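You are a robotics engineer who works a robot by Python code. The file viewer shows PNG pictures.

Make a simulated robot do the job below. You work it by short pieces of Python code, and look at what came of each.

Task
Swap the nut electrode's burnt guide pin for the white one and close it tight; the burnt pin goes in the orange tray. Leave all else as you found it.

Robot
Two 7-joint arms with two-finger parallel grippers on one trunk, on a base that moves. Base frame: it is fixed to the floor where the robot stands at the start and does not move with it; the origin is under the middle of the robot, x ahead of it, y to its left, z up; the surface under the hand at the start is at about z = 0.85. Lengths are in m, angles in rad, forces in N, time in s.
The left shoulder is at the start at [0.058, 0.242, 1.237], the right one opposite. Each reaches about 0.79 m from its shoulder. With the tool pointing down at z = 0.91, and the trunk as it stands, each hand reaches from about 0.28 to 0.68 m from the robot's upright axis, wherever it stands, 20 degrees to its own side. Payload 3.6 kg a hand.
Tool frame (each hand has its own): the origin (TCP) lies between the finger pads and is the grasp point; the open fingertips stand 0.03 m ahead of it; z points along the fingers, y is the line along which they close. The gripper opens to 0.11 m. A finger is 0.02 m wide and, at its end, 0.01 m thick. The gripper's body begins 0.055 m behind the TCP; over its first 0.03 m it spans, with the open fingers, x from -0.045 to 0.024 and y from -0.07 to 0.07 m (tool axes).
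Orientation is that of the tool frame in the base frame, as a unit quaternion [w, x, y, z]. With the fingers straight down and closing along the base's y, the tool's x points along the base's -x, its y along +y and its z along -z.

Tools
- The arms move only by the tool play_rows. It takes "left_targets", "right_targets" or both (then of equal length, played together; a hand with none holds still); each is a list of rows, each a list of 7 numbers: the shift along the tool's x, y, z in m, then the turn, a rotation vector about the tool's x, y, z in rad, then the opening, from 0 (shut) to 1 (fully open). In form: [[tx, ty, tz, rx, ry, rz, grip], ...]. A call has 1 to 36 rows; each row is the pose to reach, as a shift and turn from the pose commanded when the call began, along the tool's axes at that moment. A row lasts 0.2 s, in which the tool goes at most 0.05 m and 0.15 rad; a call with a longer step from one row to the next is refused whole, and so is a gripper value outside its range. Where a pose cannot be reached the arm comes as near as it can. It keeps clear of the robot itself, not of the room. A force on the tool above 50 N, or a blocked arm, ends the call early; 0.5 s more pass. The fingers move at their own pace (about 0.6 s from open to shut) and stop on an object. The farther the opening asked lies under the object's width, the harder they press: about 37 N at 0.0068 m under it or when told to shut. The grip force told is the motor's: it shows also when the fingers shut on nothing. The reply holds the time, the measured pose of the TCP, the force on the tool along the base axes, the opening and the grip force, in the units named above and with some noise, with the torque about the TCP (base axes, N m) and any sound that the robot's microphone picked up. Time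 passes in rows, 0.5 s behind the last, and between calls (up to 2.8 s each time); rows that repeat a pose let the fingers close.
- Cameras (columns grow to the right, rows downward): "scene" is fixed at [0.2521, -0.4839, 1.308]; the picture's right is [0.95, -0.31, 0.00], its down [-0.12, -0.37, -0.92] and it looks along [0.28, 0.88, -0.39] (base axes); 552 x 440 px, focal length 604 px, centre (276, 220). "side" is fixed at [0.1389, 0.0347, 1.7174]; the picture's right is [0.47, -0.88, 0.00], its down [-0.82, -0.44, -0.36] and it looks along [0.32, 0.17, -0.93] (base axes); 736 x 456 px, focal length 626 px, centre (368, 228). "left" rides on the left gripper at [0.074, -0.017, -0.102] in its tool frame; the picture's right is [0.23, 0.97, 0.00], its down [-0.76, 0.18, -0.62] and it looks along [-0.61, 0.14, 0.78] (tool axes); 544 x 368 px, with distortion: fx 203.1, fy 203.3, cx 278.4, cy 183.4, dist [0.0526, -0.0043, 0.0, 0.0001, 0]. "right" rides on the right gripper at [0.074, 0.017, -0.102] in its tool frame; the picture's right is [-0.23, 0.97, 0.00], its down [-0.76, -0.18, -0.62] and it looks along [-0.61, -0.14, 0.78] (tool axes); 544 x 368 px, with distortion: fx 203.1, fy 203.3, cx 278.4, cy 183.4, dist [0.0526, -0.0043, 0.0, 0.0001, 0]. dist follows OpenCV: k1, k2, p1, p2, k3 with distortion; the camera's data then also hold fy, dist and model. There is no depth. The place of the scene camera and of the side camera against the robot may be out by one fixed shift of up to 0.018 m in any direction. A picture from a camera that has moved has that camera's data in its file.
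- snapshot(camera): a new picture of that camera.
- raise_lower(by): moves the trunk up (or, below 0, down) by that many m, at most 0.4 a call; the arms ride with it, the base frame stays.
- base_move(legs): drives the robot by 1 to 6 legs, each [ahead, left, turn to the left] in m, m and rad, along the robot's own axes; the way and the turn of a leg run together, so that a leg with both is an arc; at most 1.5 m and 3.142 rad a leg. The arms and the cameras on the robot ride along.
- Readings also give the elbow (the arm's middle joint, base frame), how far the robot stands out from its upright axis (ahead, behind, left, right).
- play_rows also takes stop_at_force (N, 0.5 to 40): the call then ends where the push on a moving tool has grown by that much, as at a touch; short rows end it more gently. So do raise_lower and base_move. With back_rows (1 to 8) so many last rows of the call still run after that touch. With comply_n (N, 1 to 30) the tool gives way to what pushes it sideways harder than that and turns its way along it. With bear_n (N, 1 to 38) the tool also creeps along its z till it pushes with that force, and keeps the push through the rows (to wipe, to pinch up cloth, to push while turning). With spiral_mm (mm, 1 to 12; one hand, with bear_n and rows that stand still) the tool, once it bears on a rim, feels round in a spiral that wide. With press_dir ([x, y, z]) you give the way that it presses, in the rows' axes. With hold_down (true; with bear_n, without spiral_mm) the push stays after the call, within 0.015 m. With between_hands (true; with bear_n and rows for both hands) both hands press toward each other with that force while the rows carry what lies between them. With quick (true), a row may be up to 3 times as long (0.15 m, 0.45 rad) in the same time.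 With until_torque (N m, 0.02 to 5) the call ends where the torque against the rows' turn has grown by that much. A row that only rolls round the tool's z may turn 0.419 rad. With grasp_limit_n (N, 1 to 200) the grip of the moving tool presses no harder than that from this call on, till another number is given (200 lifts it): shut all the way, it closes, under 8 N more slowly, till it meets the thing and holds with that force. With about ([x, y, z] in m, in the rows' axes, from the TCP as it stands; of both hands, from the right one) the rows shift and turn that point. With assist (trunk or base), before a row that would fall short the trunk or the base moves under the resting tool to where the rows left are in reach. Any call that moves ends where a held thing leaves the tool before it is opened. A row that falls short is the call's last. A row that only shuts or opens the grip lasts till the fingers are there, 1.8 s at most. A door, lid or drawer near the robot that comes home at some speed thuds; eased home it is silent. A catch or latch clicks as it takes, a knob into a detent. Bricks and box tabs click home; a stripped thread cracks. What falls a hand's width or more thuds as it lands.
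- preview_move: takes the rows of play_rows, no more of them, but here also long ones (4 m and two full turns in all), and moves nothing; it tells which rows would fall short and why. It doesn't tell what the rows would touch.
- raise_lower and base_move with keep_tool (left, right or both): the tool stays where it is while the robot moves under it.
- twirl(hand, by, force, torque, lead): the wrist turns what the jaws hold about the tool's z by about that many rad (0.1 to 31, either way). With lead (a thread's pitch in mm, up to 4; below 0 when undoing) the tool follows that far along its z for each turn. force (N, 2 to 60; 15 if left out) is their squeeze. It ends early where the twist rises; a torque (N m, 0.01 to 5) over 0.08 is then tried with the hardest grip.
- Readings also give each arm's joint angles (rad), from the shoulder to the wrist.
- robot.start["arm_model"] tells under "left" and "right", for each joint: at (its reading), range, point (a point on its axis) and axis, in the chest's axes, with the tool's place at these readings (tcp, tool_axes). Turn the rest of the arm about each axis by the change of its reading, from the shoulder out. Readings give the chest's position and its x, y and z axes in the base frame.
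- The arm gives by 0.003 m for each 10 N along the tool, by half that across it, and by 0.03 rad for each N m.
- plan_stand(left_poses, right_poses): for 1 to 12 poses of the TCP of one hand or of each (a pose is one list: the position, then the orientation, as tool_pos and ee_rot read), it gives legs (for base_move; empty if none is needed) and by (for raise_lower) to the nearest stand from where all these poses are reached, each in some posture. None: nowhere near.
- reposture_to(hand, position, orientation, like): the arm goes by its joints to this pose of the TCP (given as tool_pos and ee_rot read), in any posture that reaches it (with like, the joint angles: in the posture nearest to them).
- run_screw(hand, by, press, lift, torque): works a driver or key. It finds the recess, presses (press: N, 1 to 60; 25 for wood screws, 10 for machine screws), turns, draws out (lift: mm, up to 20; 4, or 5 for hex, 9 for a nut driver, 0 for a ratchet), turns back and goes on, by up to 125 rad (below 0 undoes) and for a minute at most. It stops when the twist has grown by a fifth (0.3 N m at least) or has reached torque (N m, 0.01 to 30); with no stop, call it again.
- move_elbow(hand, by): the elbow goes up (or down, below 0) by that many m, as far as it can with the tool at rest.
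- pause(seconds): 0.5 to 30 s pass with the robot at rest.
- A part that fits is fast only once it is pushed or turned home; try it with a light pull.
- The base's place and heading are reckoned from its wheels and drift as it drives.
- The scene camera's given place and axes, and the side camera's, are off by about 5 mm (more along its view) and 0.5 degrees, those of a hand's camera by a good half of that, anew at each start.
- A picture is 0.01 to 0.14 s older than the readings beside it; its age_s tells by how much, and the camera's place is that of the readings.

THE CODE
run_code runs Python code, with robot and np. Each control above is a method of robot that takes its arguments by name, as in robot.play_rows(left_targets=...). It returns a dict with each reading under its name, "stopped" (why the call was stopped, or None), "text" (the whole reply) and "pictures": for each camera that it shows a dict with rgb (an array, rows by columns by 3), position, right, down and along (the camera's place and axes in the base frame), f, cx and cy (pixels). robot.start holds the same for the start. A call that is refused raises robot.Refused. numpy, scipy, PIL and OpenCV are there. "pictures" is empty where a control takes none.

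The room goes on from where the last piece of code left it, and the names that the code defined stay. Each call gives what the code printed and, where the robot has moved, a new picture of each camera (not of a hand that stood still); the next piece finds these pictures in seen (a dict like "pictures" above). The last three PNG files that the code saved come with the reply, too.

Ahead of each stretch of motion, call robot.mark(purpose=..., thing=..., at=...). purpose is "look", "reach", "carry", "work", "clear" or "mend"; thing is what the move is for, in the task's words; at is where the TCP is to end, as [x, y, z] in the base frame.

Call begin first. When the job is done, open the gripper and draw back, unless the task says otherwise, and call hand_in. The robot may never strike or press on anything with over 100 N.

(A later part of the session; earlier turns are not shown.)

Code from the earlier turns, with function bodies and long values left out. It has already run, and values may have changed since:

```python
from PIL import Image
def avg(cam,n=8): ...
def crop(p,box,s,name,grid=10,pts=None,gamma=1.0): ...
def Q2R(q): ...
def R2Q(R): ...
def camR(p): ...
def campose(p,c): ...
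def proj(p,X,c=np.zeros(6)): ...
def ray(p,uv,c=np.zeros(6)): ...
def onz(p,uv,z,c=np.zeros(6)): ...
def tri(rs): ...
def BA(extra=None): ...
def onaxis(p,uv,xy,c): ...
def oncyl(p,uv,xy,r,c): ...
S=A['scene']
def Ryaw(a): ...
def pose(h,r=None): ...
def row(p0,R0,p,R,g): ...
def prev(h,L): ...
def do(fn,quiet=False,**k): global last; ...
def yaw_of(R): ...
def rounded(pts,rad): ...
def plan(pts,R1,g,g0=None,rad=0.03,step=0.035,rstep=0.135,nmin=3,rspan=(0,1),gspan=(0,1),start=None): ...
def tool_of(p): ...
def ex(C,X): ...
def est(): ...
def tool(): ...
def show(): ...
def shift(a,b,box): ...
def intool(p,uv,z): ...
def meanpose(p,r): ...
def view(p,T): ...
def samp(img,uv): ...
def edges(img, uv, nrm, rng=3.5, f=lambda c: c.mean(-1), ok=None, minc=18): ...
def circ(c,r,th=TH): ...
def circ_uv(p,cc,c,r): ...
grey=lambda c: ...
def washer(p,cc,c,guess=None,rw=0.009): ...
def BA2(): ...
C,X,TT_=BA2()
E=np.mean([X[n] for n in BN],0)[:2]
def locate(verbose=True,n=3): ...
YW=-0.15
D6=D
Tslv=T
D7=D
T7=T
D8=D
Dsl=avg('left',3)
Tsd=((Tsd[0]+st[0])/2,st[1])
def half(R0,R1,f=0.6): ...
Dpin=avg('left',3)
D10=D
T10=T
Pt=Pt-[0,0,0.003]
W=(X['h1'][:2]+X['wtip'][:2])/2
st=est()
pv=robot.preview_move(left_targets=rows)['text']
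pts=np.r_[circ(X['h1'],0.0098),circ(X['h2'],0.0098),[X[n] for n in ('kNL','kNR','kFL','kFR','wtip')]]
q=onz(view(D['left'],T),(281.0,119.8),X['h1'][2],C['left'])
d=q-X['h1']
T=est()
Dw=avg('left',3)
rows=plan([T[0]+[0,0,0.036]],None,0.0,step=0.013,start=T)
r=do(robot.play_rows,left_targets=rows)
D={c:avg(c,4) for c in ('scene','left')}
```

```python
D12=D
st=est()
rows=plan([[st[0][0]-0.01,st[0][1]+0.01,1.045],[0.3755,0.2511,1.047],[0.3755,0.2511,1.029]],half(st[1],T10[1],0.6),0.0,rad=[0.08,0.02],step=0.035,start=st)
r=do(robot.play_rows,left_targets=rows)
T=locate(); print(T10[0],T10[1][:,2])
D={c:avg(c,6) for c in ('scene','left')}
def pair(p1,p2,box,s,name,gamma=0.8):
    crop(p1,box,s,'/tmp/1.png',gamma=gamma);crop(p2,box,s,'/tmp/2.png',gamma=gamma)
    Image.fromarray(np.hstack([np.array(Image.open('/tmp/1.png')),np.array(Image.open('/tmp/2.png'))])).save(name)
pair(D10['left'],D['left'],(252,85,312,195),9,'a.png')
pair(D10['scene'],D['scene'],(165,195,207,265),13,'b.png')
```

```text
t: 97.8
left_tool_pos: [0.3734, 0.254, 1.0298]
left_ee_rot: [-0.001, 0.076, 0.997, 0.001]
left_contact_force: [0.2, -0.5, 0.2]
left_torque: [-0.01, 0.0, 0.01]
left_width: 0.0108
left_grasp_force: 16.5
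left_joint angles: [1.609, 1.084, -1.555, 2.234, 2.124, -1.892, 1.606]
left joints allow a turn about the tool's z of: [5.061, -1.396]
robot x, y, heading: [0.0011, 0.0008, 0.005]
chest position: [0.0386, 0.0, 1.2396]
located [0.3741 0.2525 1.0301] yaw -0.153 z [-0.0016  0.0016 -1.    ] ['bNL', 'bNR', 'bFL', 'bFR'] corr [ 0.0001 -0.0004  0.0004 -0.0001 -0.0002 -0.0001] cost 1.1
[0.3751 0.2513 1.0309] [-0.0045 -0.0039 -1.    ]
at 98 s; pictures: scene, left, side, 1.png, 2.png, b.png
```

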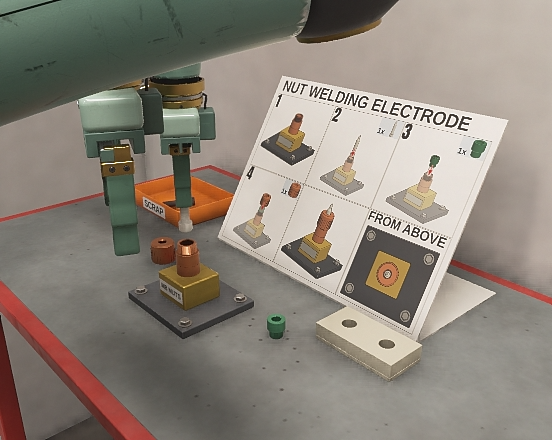

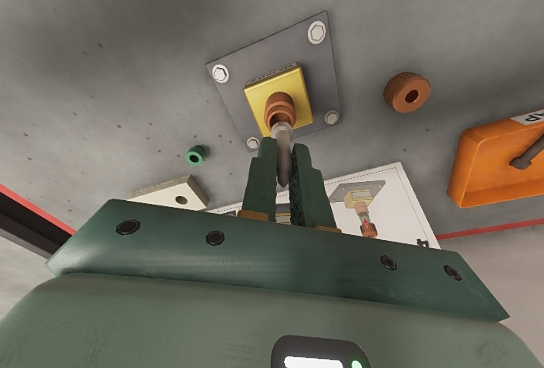

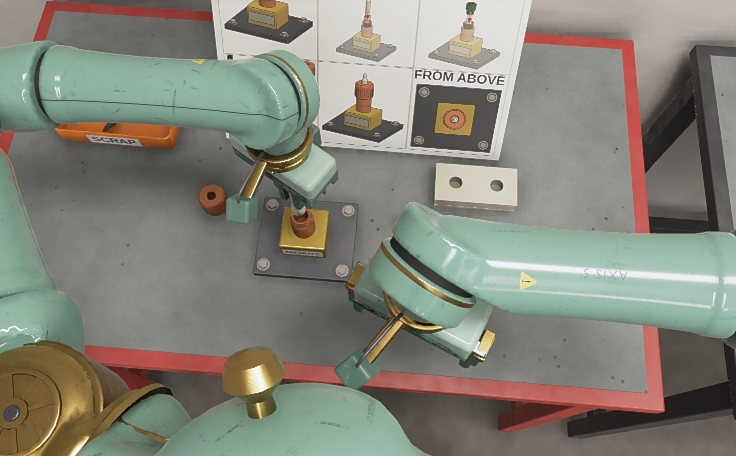

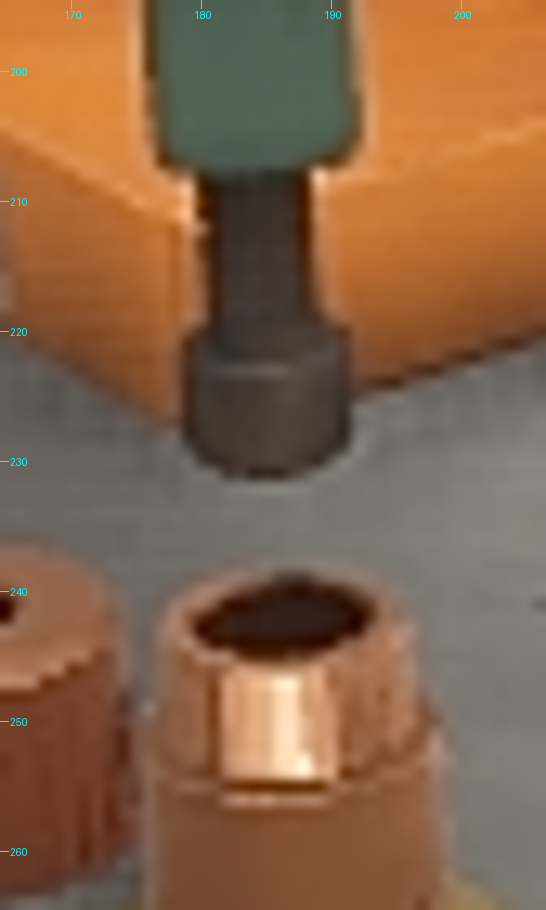

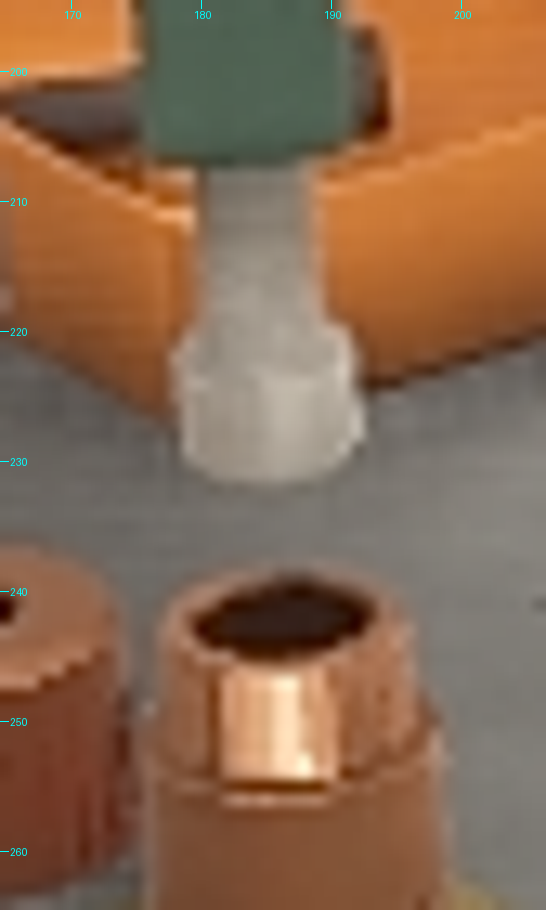

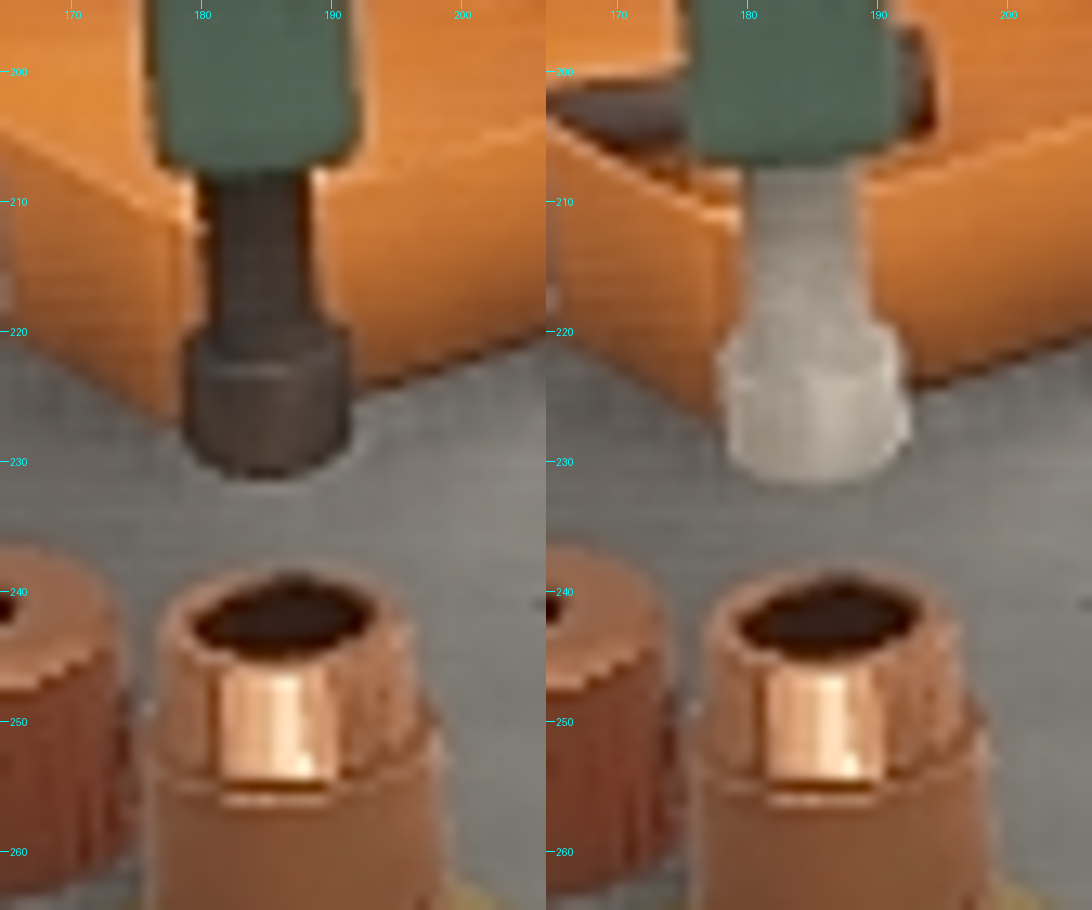

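```python
import io
def cropim(p,box,s,**k):
    b=io.BytesIO(); b.name='x.png'; crop(p,box,s,b,**k); b.seek(0); return np.array(Image.open(b))
def pair(p1,p2,box,s,name,gamma=0.8):
    Image.fromarray(np.hstack([cropim(p1,box,s,gamma=gamma),cropim(p2,box,s,gamma=gamma)])).save(name)
rows=plan([T[0]+[-0.0001,-0.0011,-0.0135]],None,0.0,step=0.008,start=T)
r=do(robot.play_rows,left_targets=rows,quiet=True);print(r['left_contact_force'])
T=locate()
D={c:avg(c,6) for c in ('scene','left')}
crop(D['left'],(252,95,312,160),14,'a.png',pts=proj(view(D['left'],T),np.r_[circ(np.r_[E,T[0][2]-0.067],0.0088),circ(np.r_[E,T[0][2]-0.055],0.0088)],C['left']))
crop(D['scene'],(165,205,207,265),15,'b.png',pts=proj(S,np.r_[circ(np.r_[E,T[0][2]-0.067],0.0088),circ(np.r_[E,T[0][2]-0.055],0.0088),circ(np.r_[E,0.932],0.0157)],C['scene']))
```

```text
[-0.2, 0.3, -1.5]
located [0.3744 0.2506 1.0155] yaw -0.153 z [-0.0023  0.0013 -1.    ] ['bNL', 'bNR', 'bFL', 'bFR'] corr [-0.0001 -0.001  -0.0001 -0.0002 -0.0002  0.0002] cost 2.9
at 99 s; pictures: scene, left, side, a.png, b.png
```

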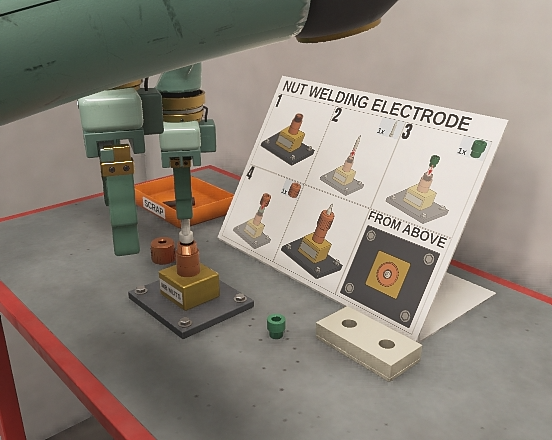

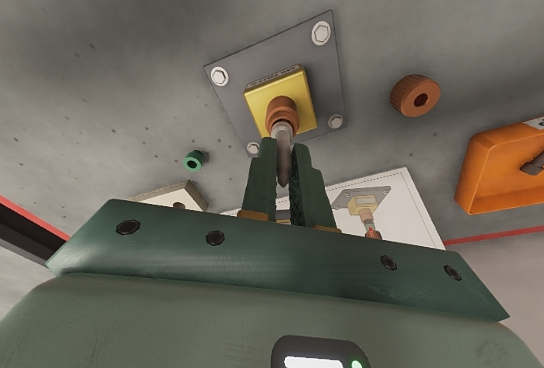

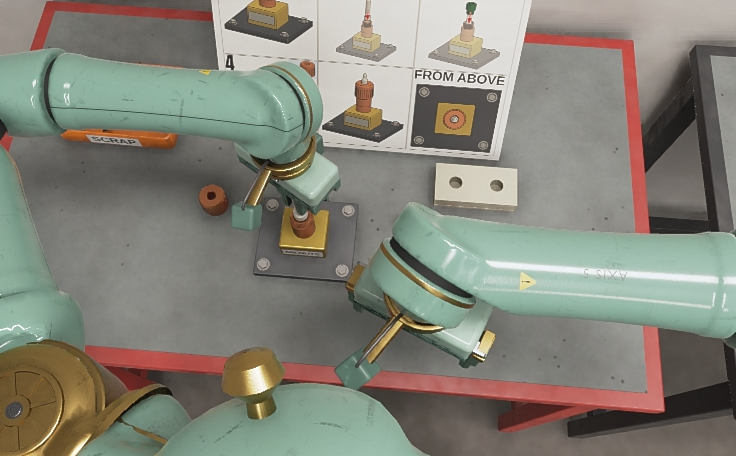

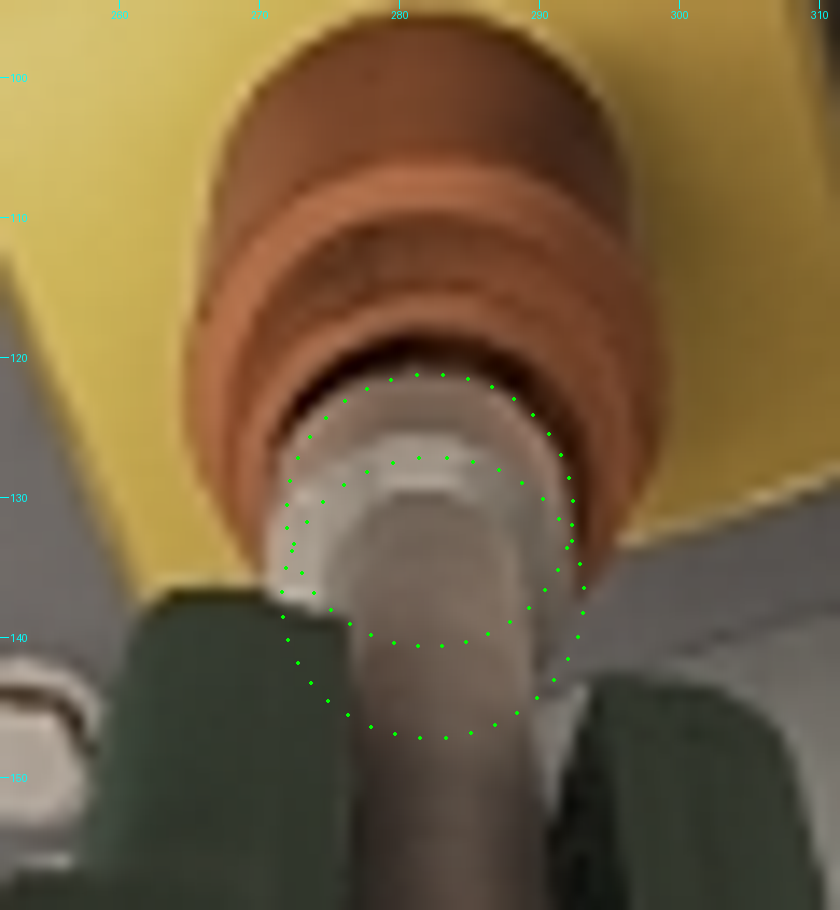

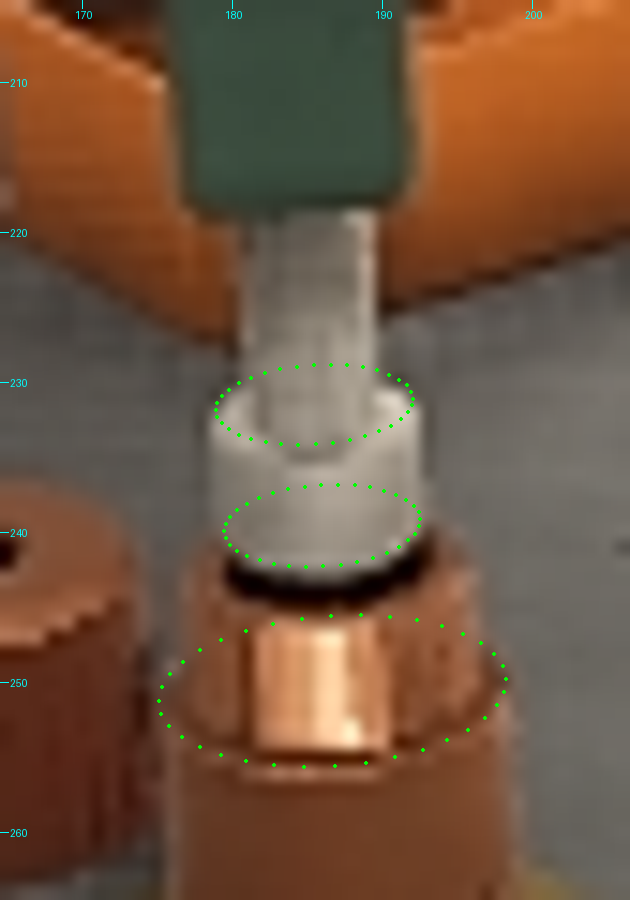

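```python
def down(T,dxy,dzs,g=0.0): return [row(T[0],T[1],T[0]+[dxy[0],dxy[1],-dz],T[1],g) for dz in dzs]
rows=down(T,(0.0,0.0004),[0.001,0.003,0.006,0.010,0.015,0.020,0.025,0.029,0.032,0.034,0.0355,0.037])
r=do(robot.play_rows,left_targets=rows,stop_at_force=4)
T=locate()
D={c:avg(c,4) for c in ('scene','left')}
pair(Dpin,D['left'],(252,95,312,195),9,'a.png')
crop(D['scene'],(165,205,207,265),13,'b.png')
```

```text
t: 101.5
left_tool_pos: [0.3743, 0.2523, 0.9846]
left_ee_rot: [-0.001, 0.076, 0.997, 0.001]
left_contact_force: [-0.2, -0.2, -1.0]
left_torque: [-0.02, 0.01, -0.01]
left_width: 0.0108
left_grasp_force: 17.0
left_joint angles: [1.482, 1.066, -1.576, 2.208, 1.95, -1.796, 1.559]
left joints allow a turn about the tool's z of: [4.712, -1.396]
robot x, y, heading: [0.0011, 0.0008, 0.005]
chest position: [0.0384, 0.0, 1.2396]
stopped in row 11 (left hand): the force on the tool changed by as much as was asked; the commanded pose now lies on the row's line, as far along as the tool got
located [0.3747 0.2513 0.9832] yaw -0.153 z [-0.0006  0.0023 -1.    ] ['bNL', 'bNR', 'bFL', 'bFR'] corr [-0.0007 -0.0002 -0.0011  0.0001  0.0001 -0.0003] cost 2.3
at 102 s; pictures: scene, left, side, a.png, b.png
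```

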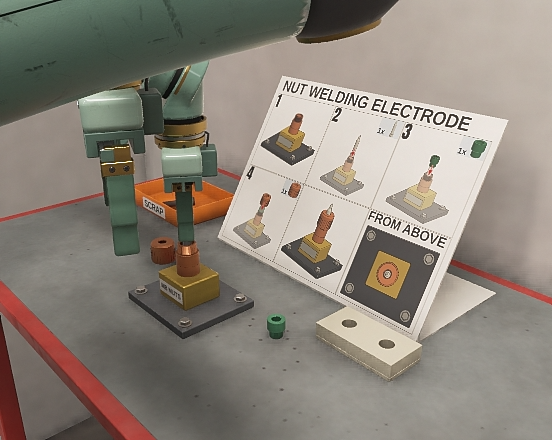

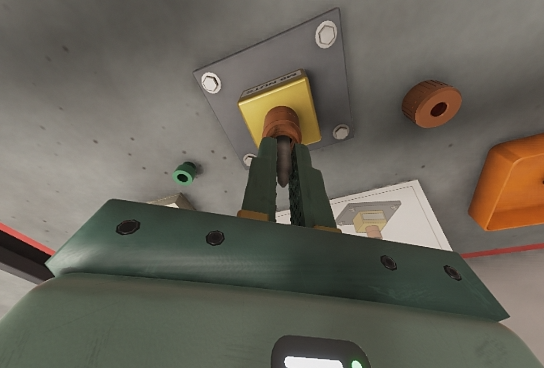

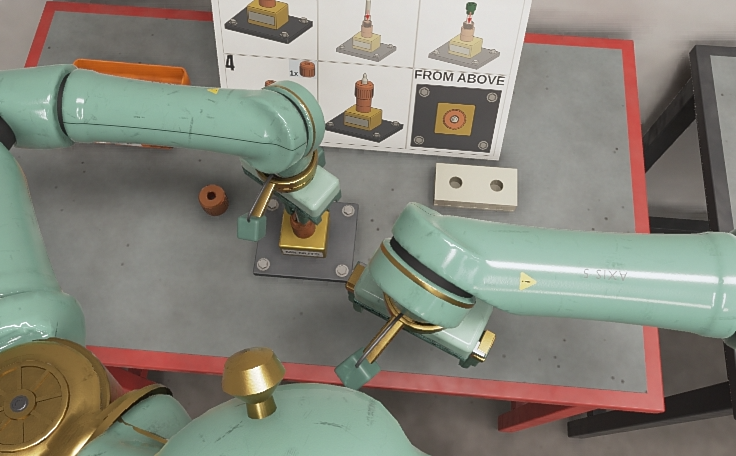

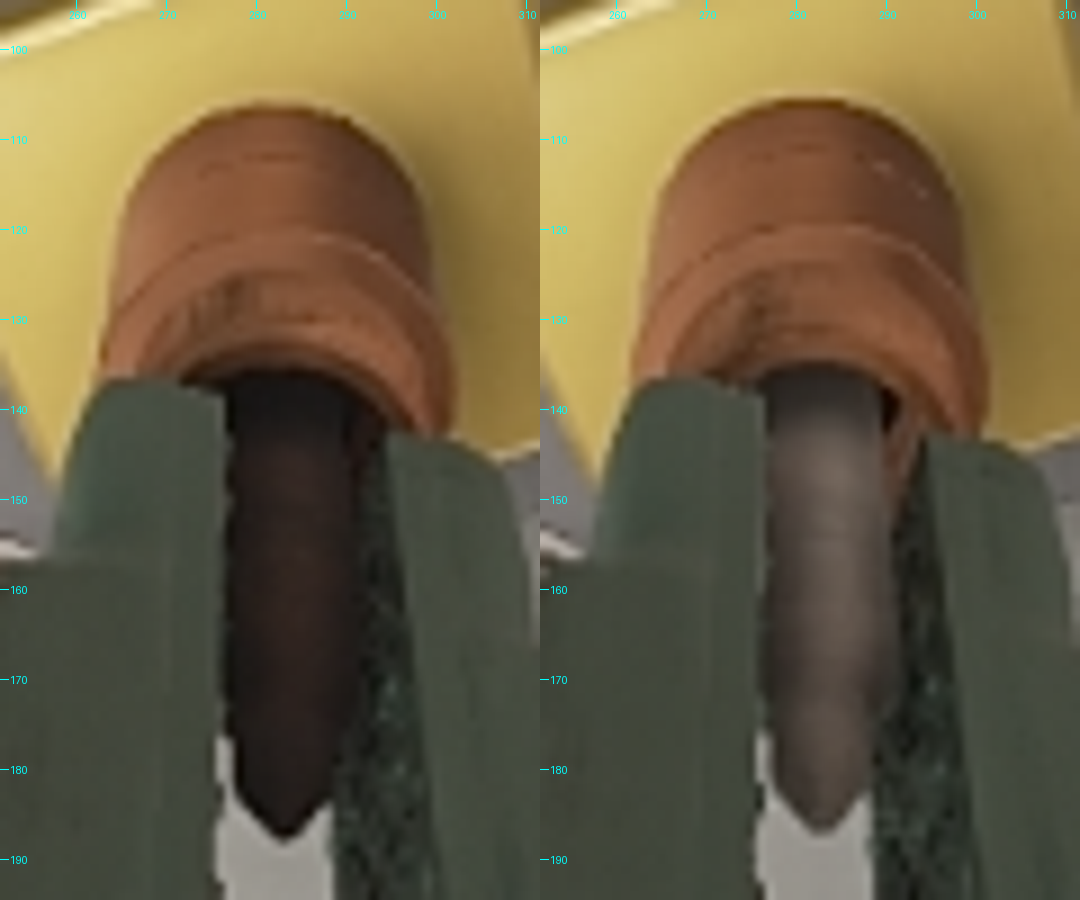

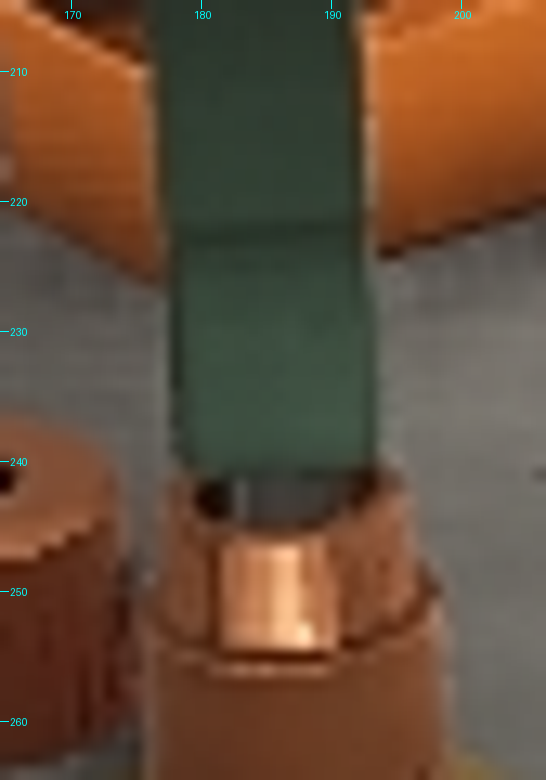

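```python
robot.mark(purpose='clear',thing="white guide pin",at=[float(E[0]),float(E[1]),0.983])
r=do(robot.play_rows,left_targets=[[0,0,0,0,0,0,0.27]],quiet=True); print(r['left_width'],r['stopped'])
robot.mark(purpose='reach',thing="nut electrode's green sleeve",at=[float(v) for v in Tsd[0]])
sx,sy=Tsd[0][:2]
rows=plan([[T[0][0],T[0][1],1.05],[sx,sy,1.04],[sx,sy,0.917]],half(T[1],Tsd[1],0.5),0.38,g0=0.27,gspan=(0.3,0.7),rad=[0.028,0.08],step=0.038,start=T)
for rw in rows[:6]: print(T[0]+T[1]@rw[:3])
r=do(robot.play_rows,left_targets=rows)
T=locate()
D={c:avg(c,5) for c in ('scene','left')}
pair(Dsl,D['left'],(245,95,320,185),7,'a.png')
pair(D8['scene'],D['scene'],(165,200,207,265),13,'b.png')
```

```text
0.0298 None
[0.3747 0.2513 0.9882]
[0.3747 0.2513 1.003 ]
[0.3749 0.251  1.0277]
[0.3889 0.2333 1.0482]
[0.4108 0.2054 1.046 ]
[0.4326 0.1777 1.0418]
t: 104.9
left_tool_pos: [0.4658, 0.1365, 0.9159]
left_ee_rot: [0.002, 0.076, 0.997, 0.001]
left_contact_force: [0.0, -0.4, -0.6]
left_torque: [-0.04, 0.02, 0.0]
left_width: 0.0407
left_grasp_force: 0.0
left_joint angles: [1.384, 0.567, -1.595, 1.702, 1.819, -1.71, 1.529]
left joints allow a turn about the tool's z of: [4.538, -1.571]
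robot x, y, heading: [0.0011, 0.0008, 0.005]
chest position: [0.0386, 0.0, 1.2396]
located [0.4664 0.1357 0.9161] yaw -0.152 z [ 0.0045  0.     -1.    ] ['bFR'] corr [ 0.0002 -0.0003 -0.0001 -0.0001 -0.     -0.    ] cost 0.2
at 105 s; pictures: scene, left, side, a.png, b.png
```

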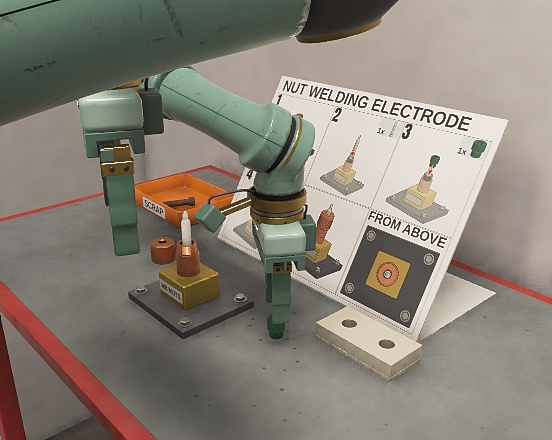

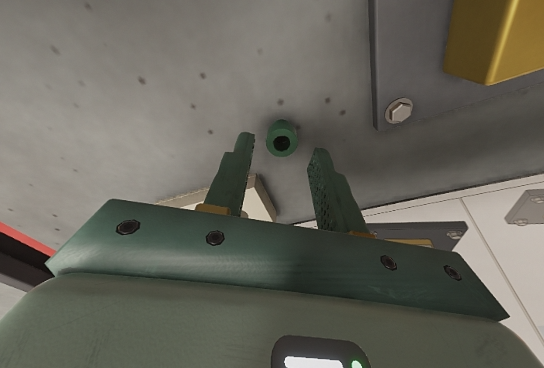

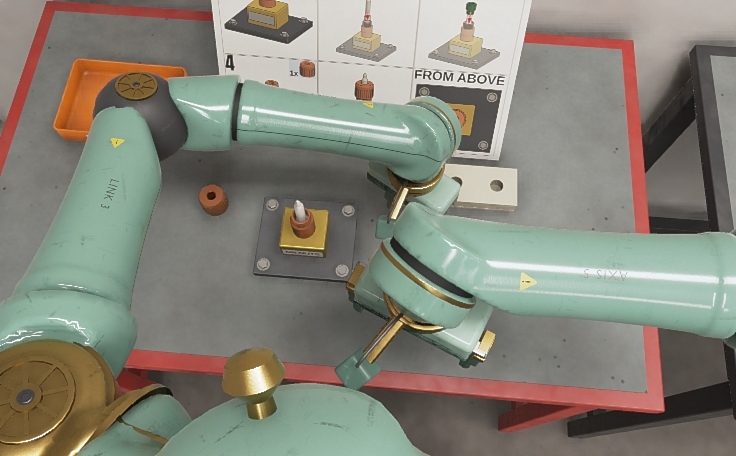

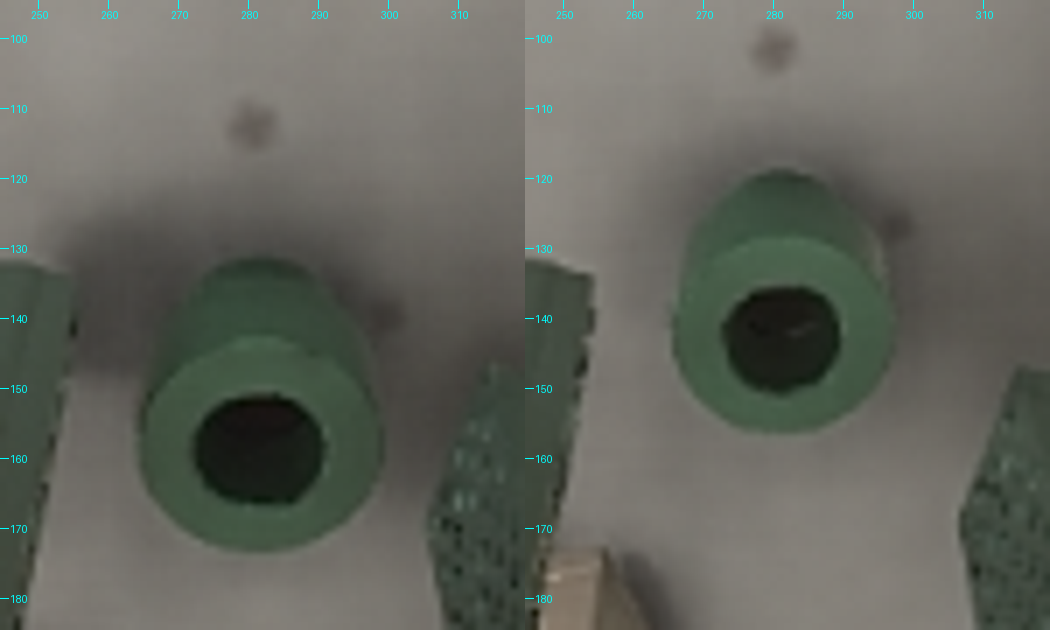

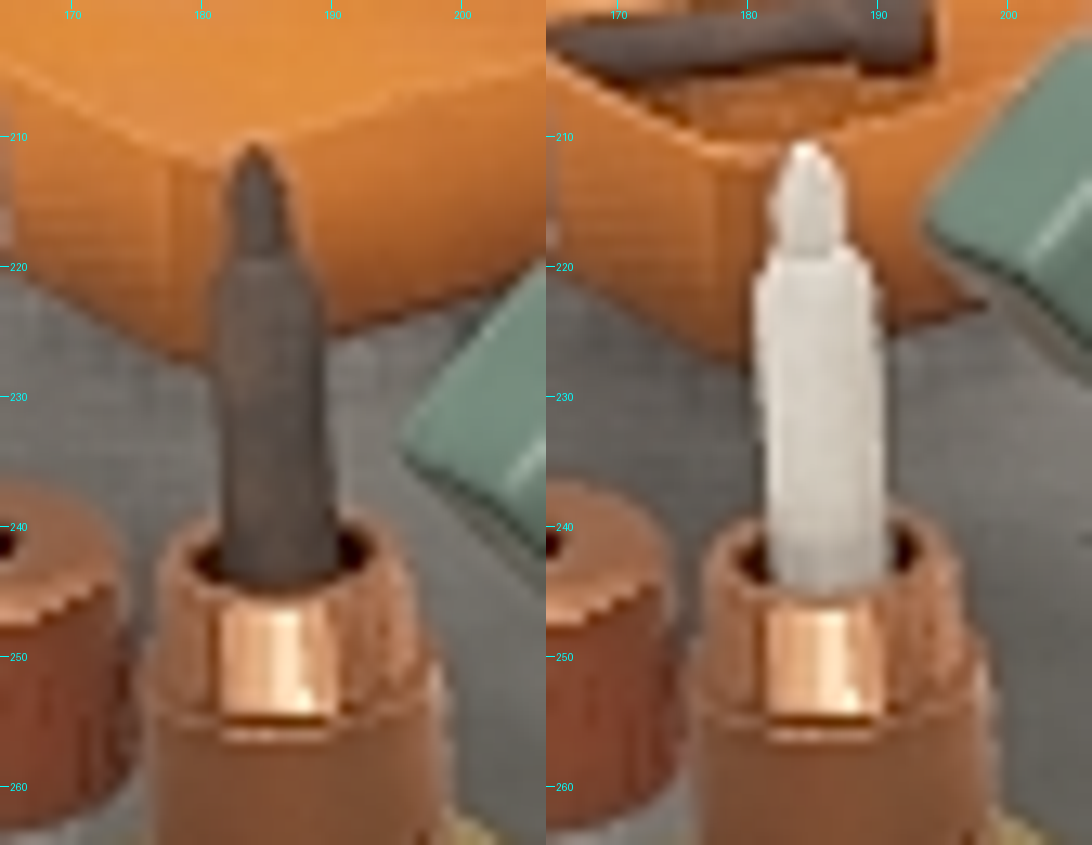

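```python
D13=D
q=onz(view(D['left'],T),(281.2,142.9),0.8754,C['left']); q0=onz(view(Dsl,Tsd),(281.5,158.6),0.8754,C['left']); print(q,q0)
rows=plan([[q[0],q[1],0.8957]],None,0.33,g0=0.37,step=0.012,start=T)
rows.append(rows[-1][:6]+[0.0])
r=do(robot.play_rows,left_targets=rows,grasp_limit_n=14)
T=locate(); Ds2=avg('left',3)
pair(D7['left'],Ds2,(245,115,320,185),7,'c.png')
assert 0.022<r['left_width']<0.025
robot.mark(purpose='carry',thing="nut electrode's green sleeve",at=[float(E[0]),float(E[1]),0.978])
rows=plan([[T[0][0],T[0][1],1.06],[E[0]+0.0005,E[1],1.06],[E[0]+0.0005,E[1],1.042]],None,0.0,rad=[0.08,0.02],step=0.038,start=T)
r=do(robot.play_rows,left_targets=rows)
T=locate(); print(T7[0],T7[1][:,2])
D={c:avg(c,6) for c in ('scene','left')}
pair(D7['left'],D['left'],(252,85,312,185),9,'a.png')
crop(D['scene'],(165,180,207,265),12,'b.png',pts=proj(S,np.r_[circ(np.r_[E,T[0][2]-0.045],0.0087),circ(np.r_[E,T[0][2]-0.02],0.012)],C['scene']))
```

```text
[0.4645 0.1352 0.8754] [0.4644 0.1352 0.8754]
t: 107.7
left_tool_pos: [0.4643, 0.1347, 0.8974]
left_ee_rot: [-0.001, 0.074, 0.997, 0.0]
left_contact_force: [-0.3, -0.7, -0.9]
left_torque: [0.02, 0.0, -0.01]
left_width: 0.0234
left_grasp_force: 11.3
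left_joint angles: [1.346, 0.553, -1.602, 1.674, 1.775, -1.677, 1.51]
left joints allow a turn about the tool's z of: [4.538, -1.571]
robot x, y, heading: [0.0011, 0.0008, 0.005]
chest position: [0.0386, -0.0001, 1.2396]
located [0.4644 0.1341 0.8969] yaw -0.149 z [-0.0018 -0.0008 -1.    ] ['bFR'] corr [-0.0002  0.     -0.0001 -0.      0.      0.    ] cost 0.0
t: 110.2
left_tool_pos: [0.3745, 0.2523, 1.0419]
left_ee_rot: [0.0, 0.074, 0.997, -0.002]
left_contact_force: [-0.4, 0.0, 0.1]
left_torque: [0.01, -0.06, 0.03]
left_width: 0.0234
left_grasp_force: 11.0
left_joint angles: [1.655, 1.082, -1.564, 2.231, 2.169, -1.902, 1.613]
left joints allow a turn about the tool's z of: [5.236, -1.396]
robot x, y, heading: [0.0011, 0.0008, 0.005]
chest position: [0.0387, -0.0001, 1.2397]
located [0.3747 0.2519 1.042 ] yaw -0.149 z [-0.0015 -0.0044 -1.    ] ['bNL', 'bNR', 'bFL'] corr [-0.0011 -0.0002 -0.0003  0.      0.0004 -0.0002] cost 1.6
[0.3749 0.2519 1.0497] [ 0.0024 -0.0065 -1.    ]
at 110 s; pictures: scene, left, side, c.png, a.png, b.png
```

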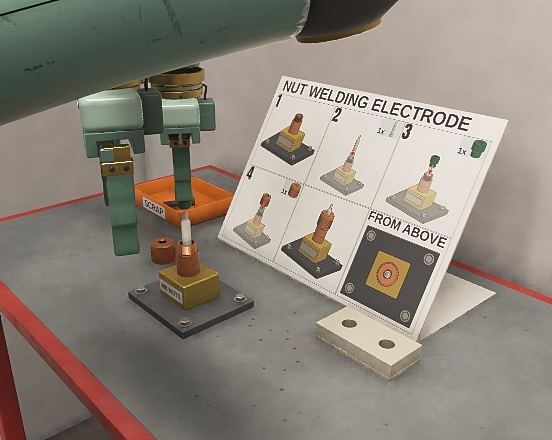

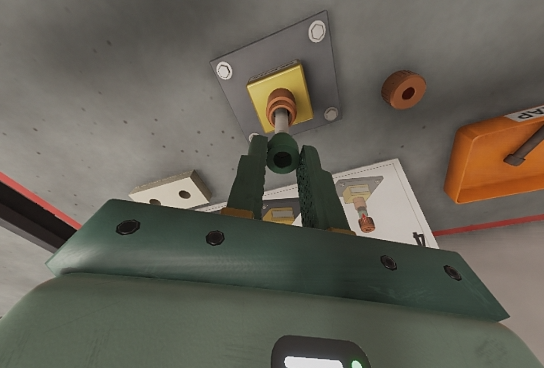

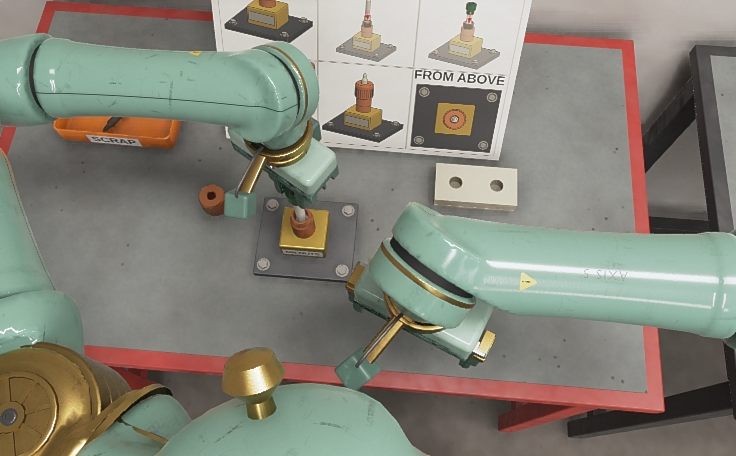

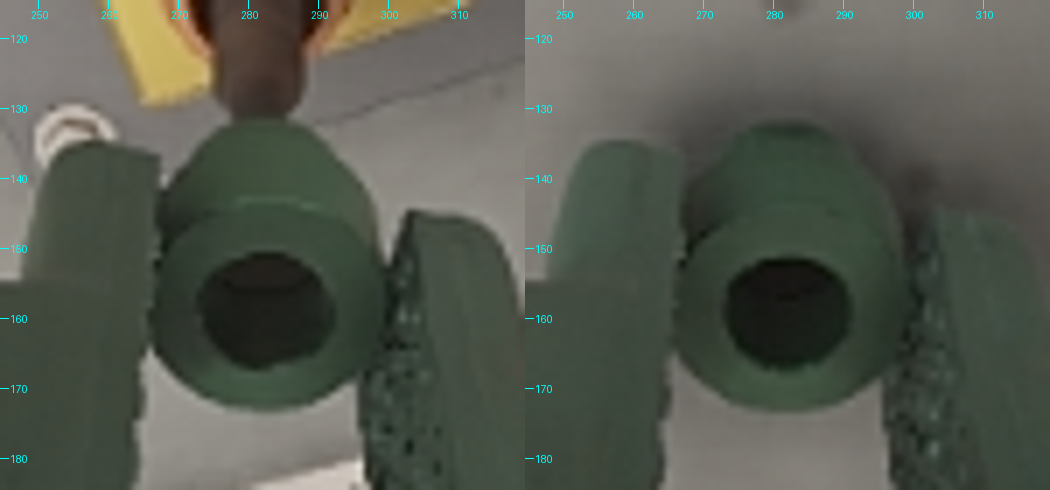

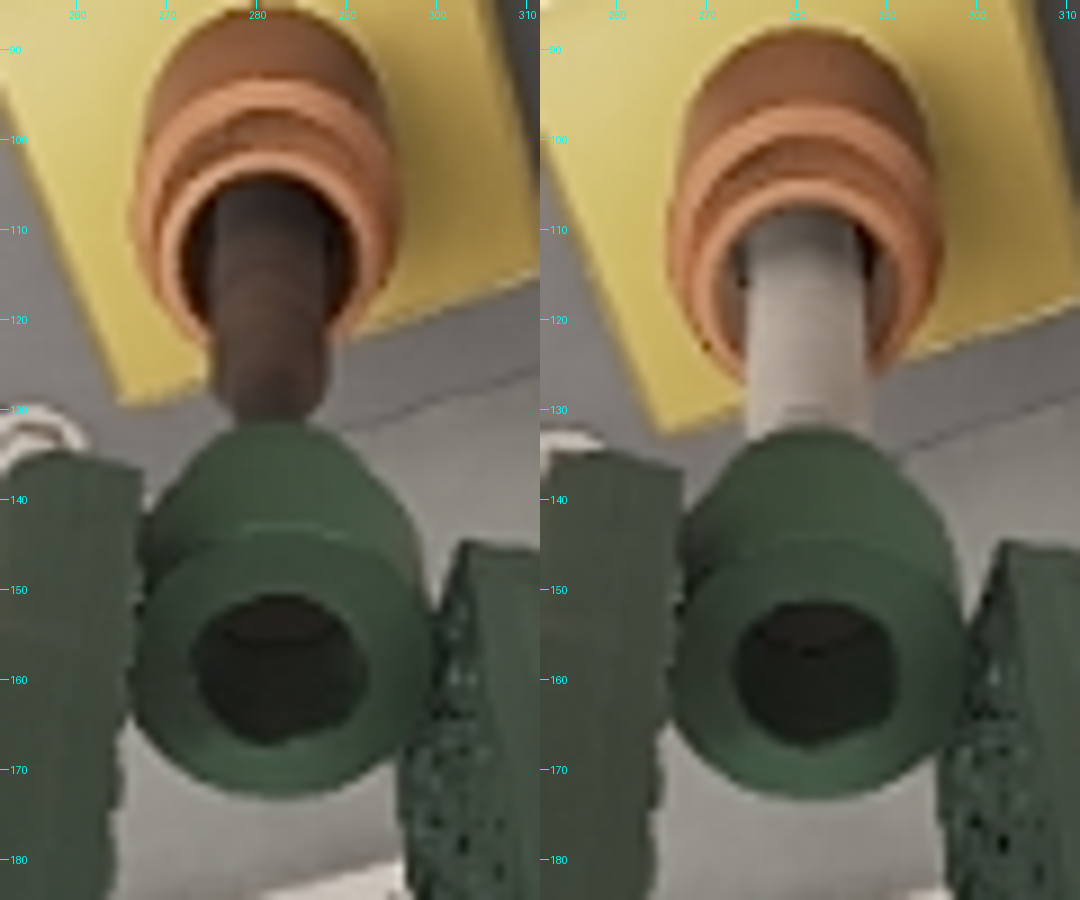

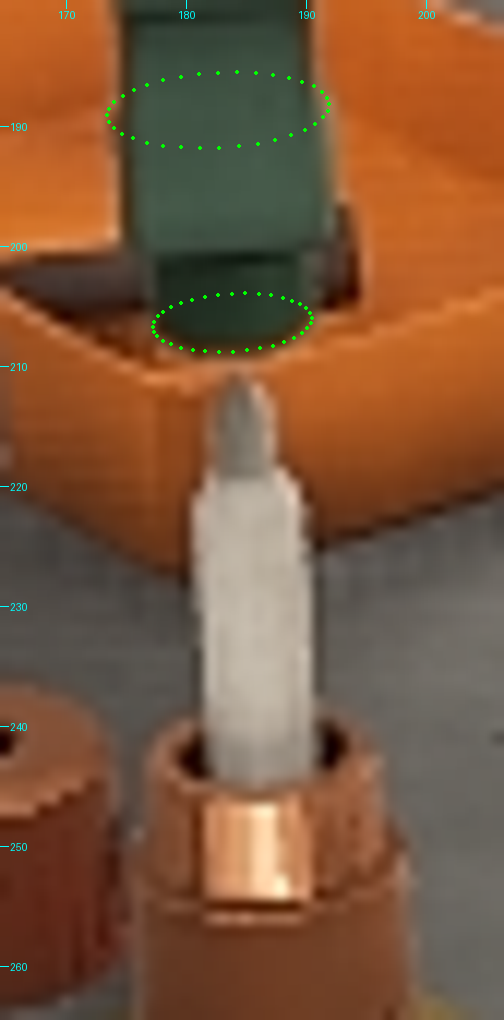

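```python
rows=down(T,(0.0001,-0.0001),[0.003,0.007,0.012,0.017,0.022,0.027,0.032,0.037,0.042,0.046])
r=do(robot.play_rows,left_targets=rows,stop_at_force=4)
T=locate(); print(Tslv[0],Tslv[1][:,2])
D={c:avg(c,6) for c in ('scene','left')}
crop(D['left'],(252,95,312,185),10,'a.png',gamma=0.8,pts=proj(view(D['left'],T),np.r_[circ(np.r_[E,T[0][2]-0.0205],0.012)],C['left']))
crop(D['scene'],(165,205,207,265),14,'b.png',gamma=0.8,pts=proj(S,np.r_[circ(np.r_[E,T[0][2]-0.0455],0.0087)],C['scene']))
```

```text
t: 112.7
left_tool_pos: [0.3736, 0.2537, 0.9943]
left_ee_rot: [0.0, 0.074, 0.997, -0.002]
left_contact_force: [0.3, 1.4, -0.2]
left_torque: [0.05, 0.01, 0.01]
left_width: 0.0234
left_grasp_force: 11.2
left_joint angles: [1.525, 1.079, -1.585, 2.217, 1.991, -1.803, 1.56]
left joints allow a turn about the tool's z of: [5.061, -1.396]
robot x, y, heading: [0.0011, 0.0008, 0.005]
chest position: [0.0385, 0.0, 1.2397]
located [0.3743 0.2527 0.9949] yaw -0.149 z [-0.001  -0.0043 -1.    ] ['bNL', 'bNR', 'bFL'] corr [ 0.     -0.0003  0.0004  0.0001 -0.0001 -0.0003] cost 0.6
[0.3755 0.2518 0.978 ] [-0.0012 -0.0045 -1.    ]
at 113 s; pictures: scene, left, side, a.png, b.png
```

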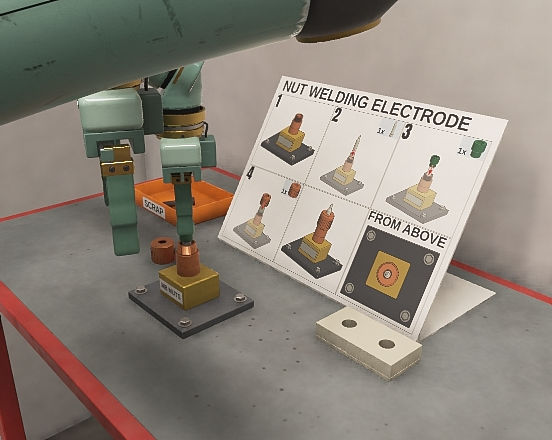

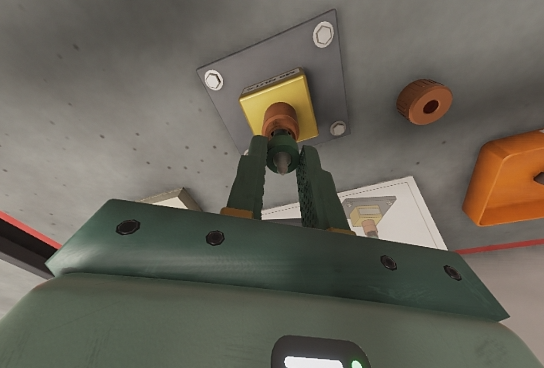

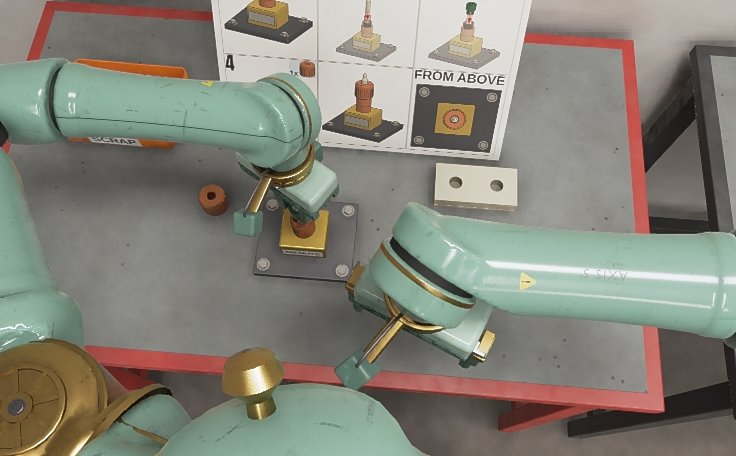

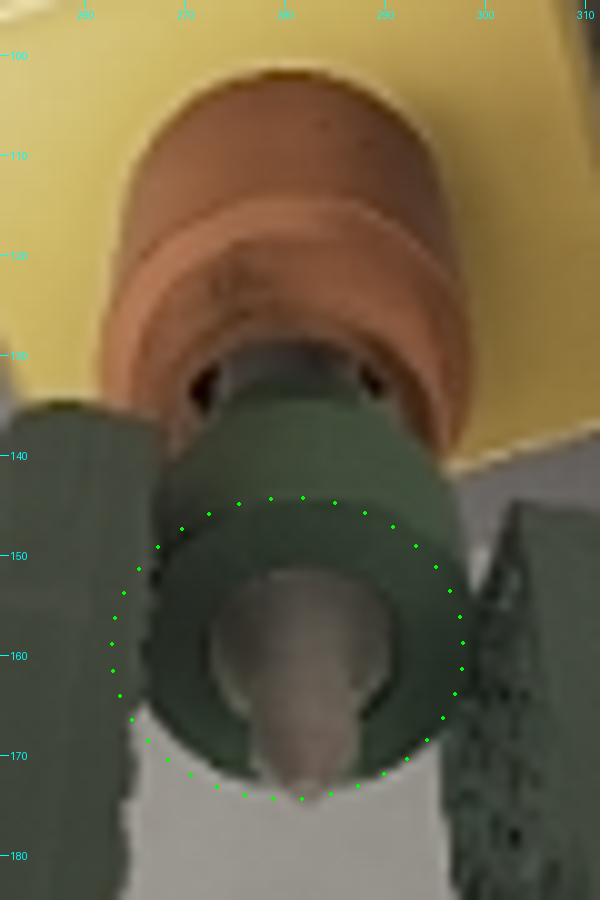

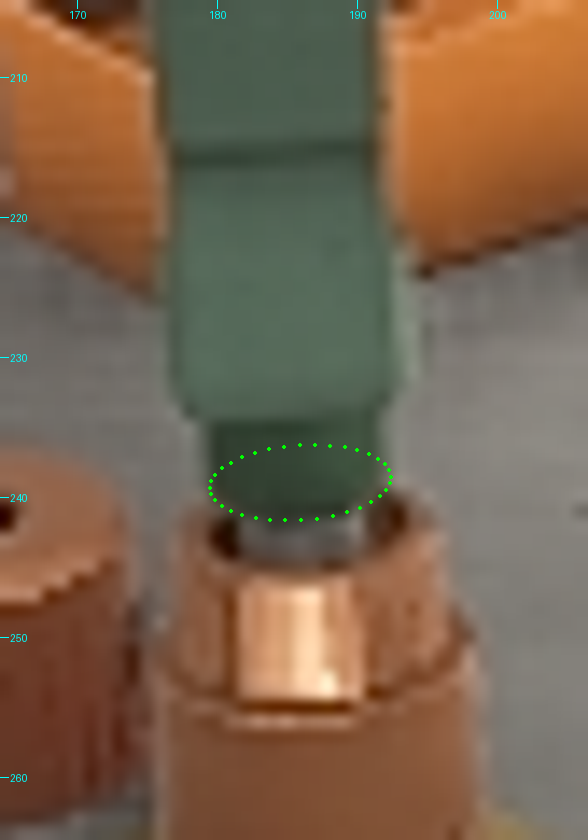

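```python
rows=down(T,(0.0003,-0.0009),[0.001,0.0025,0.005,0.008,0.011,0.0135,0.0155,0.017,0.0185,0.020])
r=do(robot.play_rows,left_targets=rows,stop_at_force=4)
T=locate(); print(Tslv[0],Tslv[1][:,2])
D={c:avg(c,4) for c in ('scene','left')}
pair(D6['left'],D['left'],(252,95,312,195),9,'a.png')
pair(D6['scene'],D['scene'],(165,205,207,265),13,'b.png')
```

```text
t: 115.1
left_tool_pos: [0.3754, 0.2518, 0.9796]
left_ee_rot: [-0.001, 0.073, 0.997, -0.002]
left_contact_force: [0.0, 0.6, 0.0]
left_torque: [-0.02, 0.0, -0.01]
left_width: 0.0234
left_grasp_force: 11.1
left_joint angles: [1.485, 1.068, -1.592, 2.201, 1.941, -1.773, 1.545]
left joints allow a turn about the tool's z of: [4.712, -1.396]
robot x, y, heading: [0.0011, 0.0008, 0.005]
chest position: [0.0384, -0.0001, 1.2397]
stopped in row 9 (left hand): the force on the tool changed by as much as was asked; the commanded pose now lies on the row's line, as far along as the tool got
located [0.3749 0.2516 0.9798] yaw -0.148 z [-0.0037 -0.0041 -1.    ] ['bNL', 'bNR', 'bFL'] corr [-0.     -0.0003 -0.0003 -0.0001  0.     -0.0003] cost 0.4
[0.3755 0.2518 0.978 ] [-0.0012 -0.0045 -1.    ]
at 115 s; pictures: scene, left, side, a.png, b.png
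```

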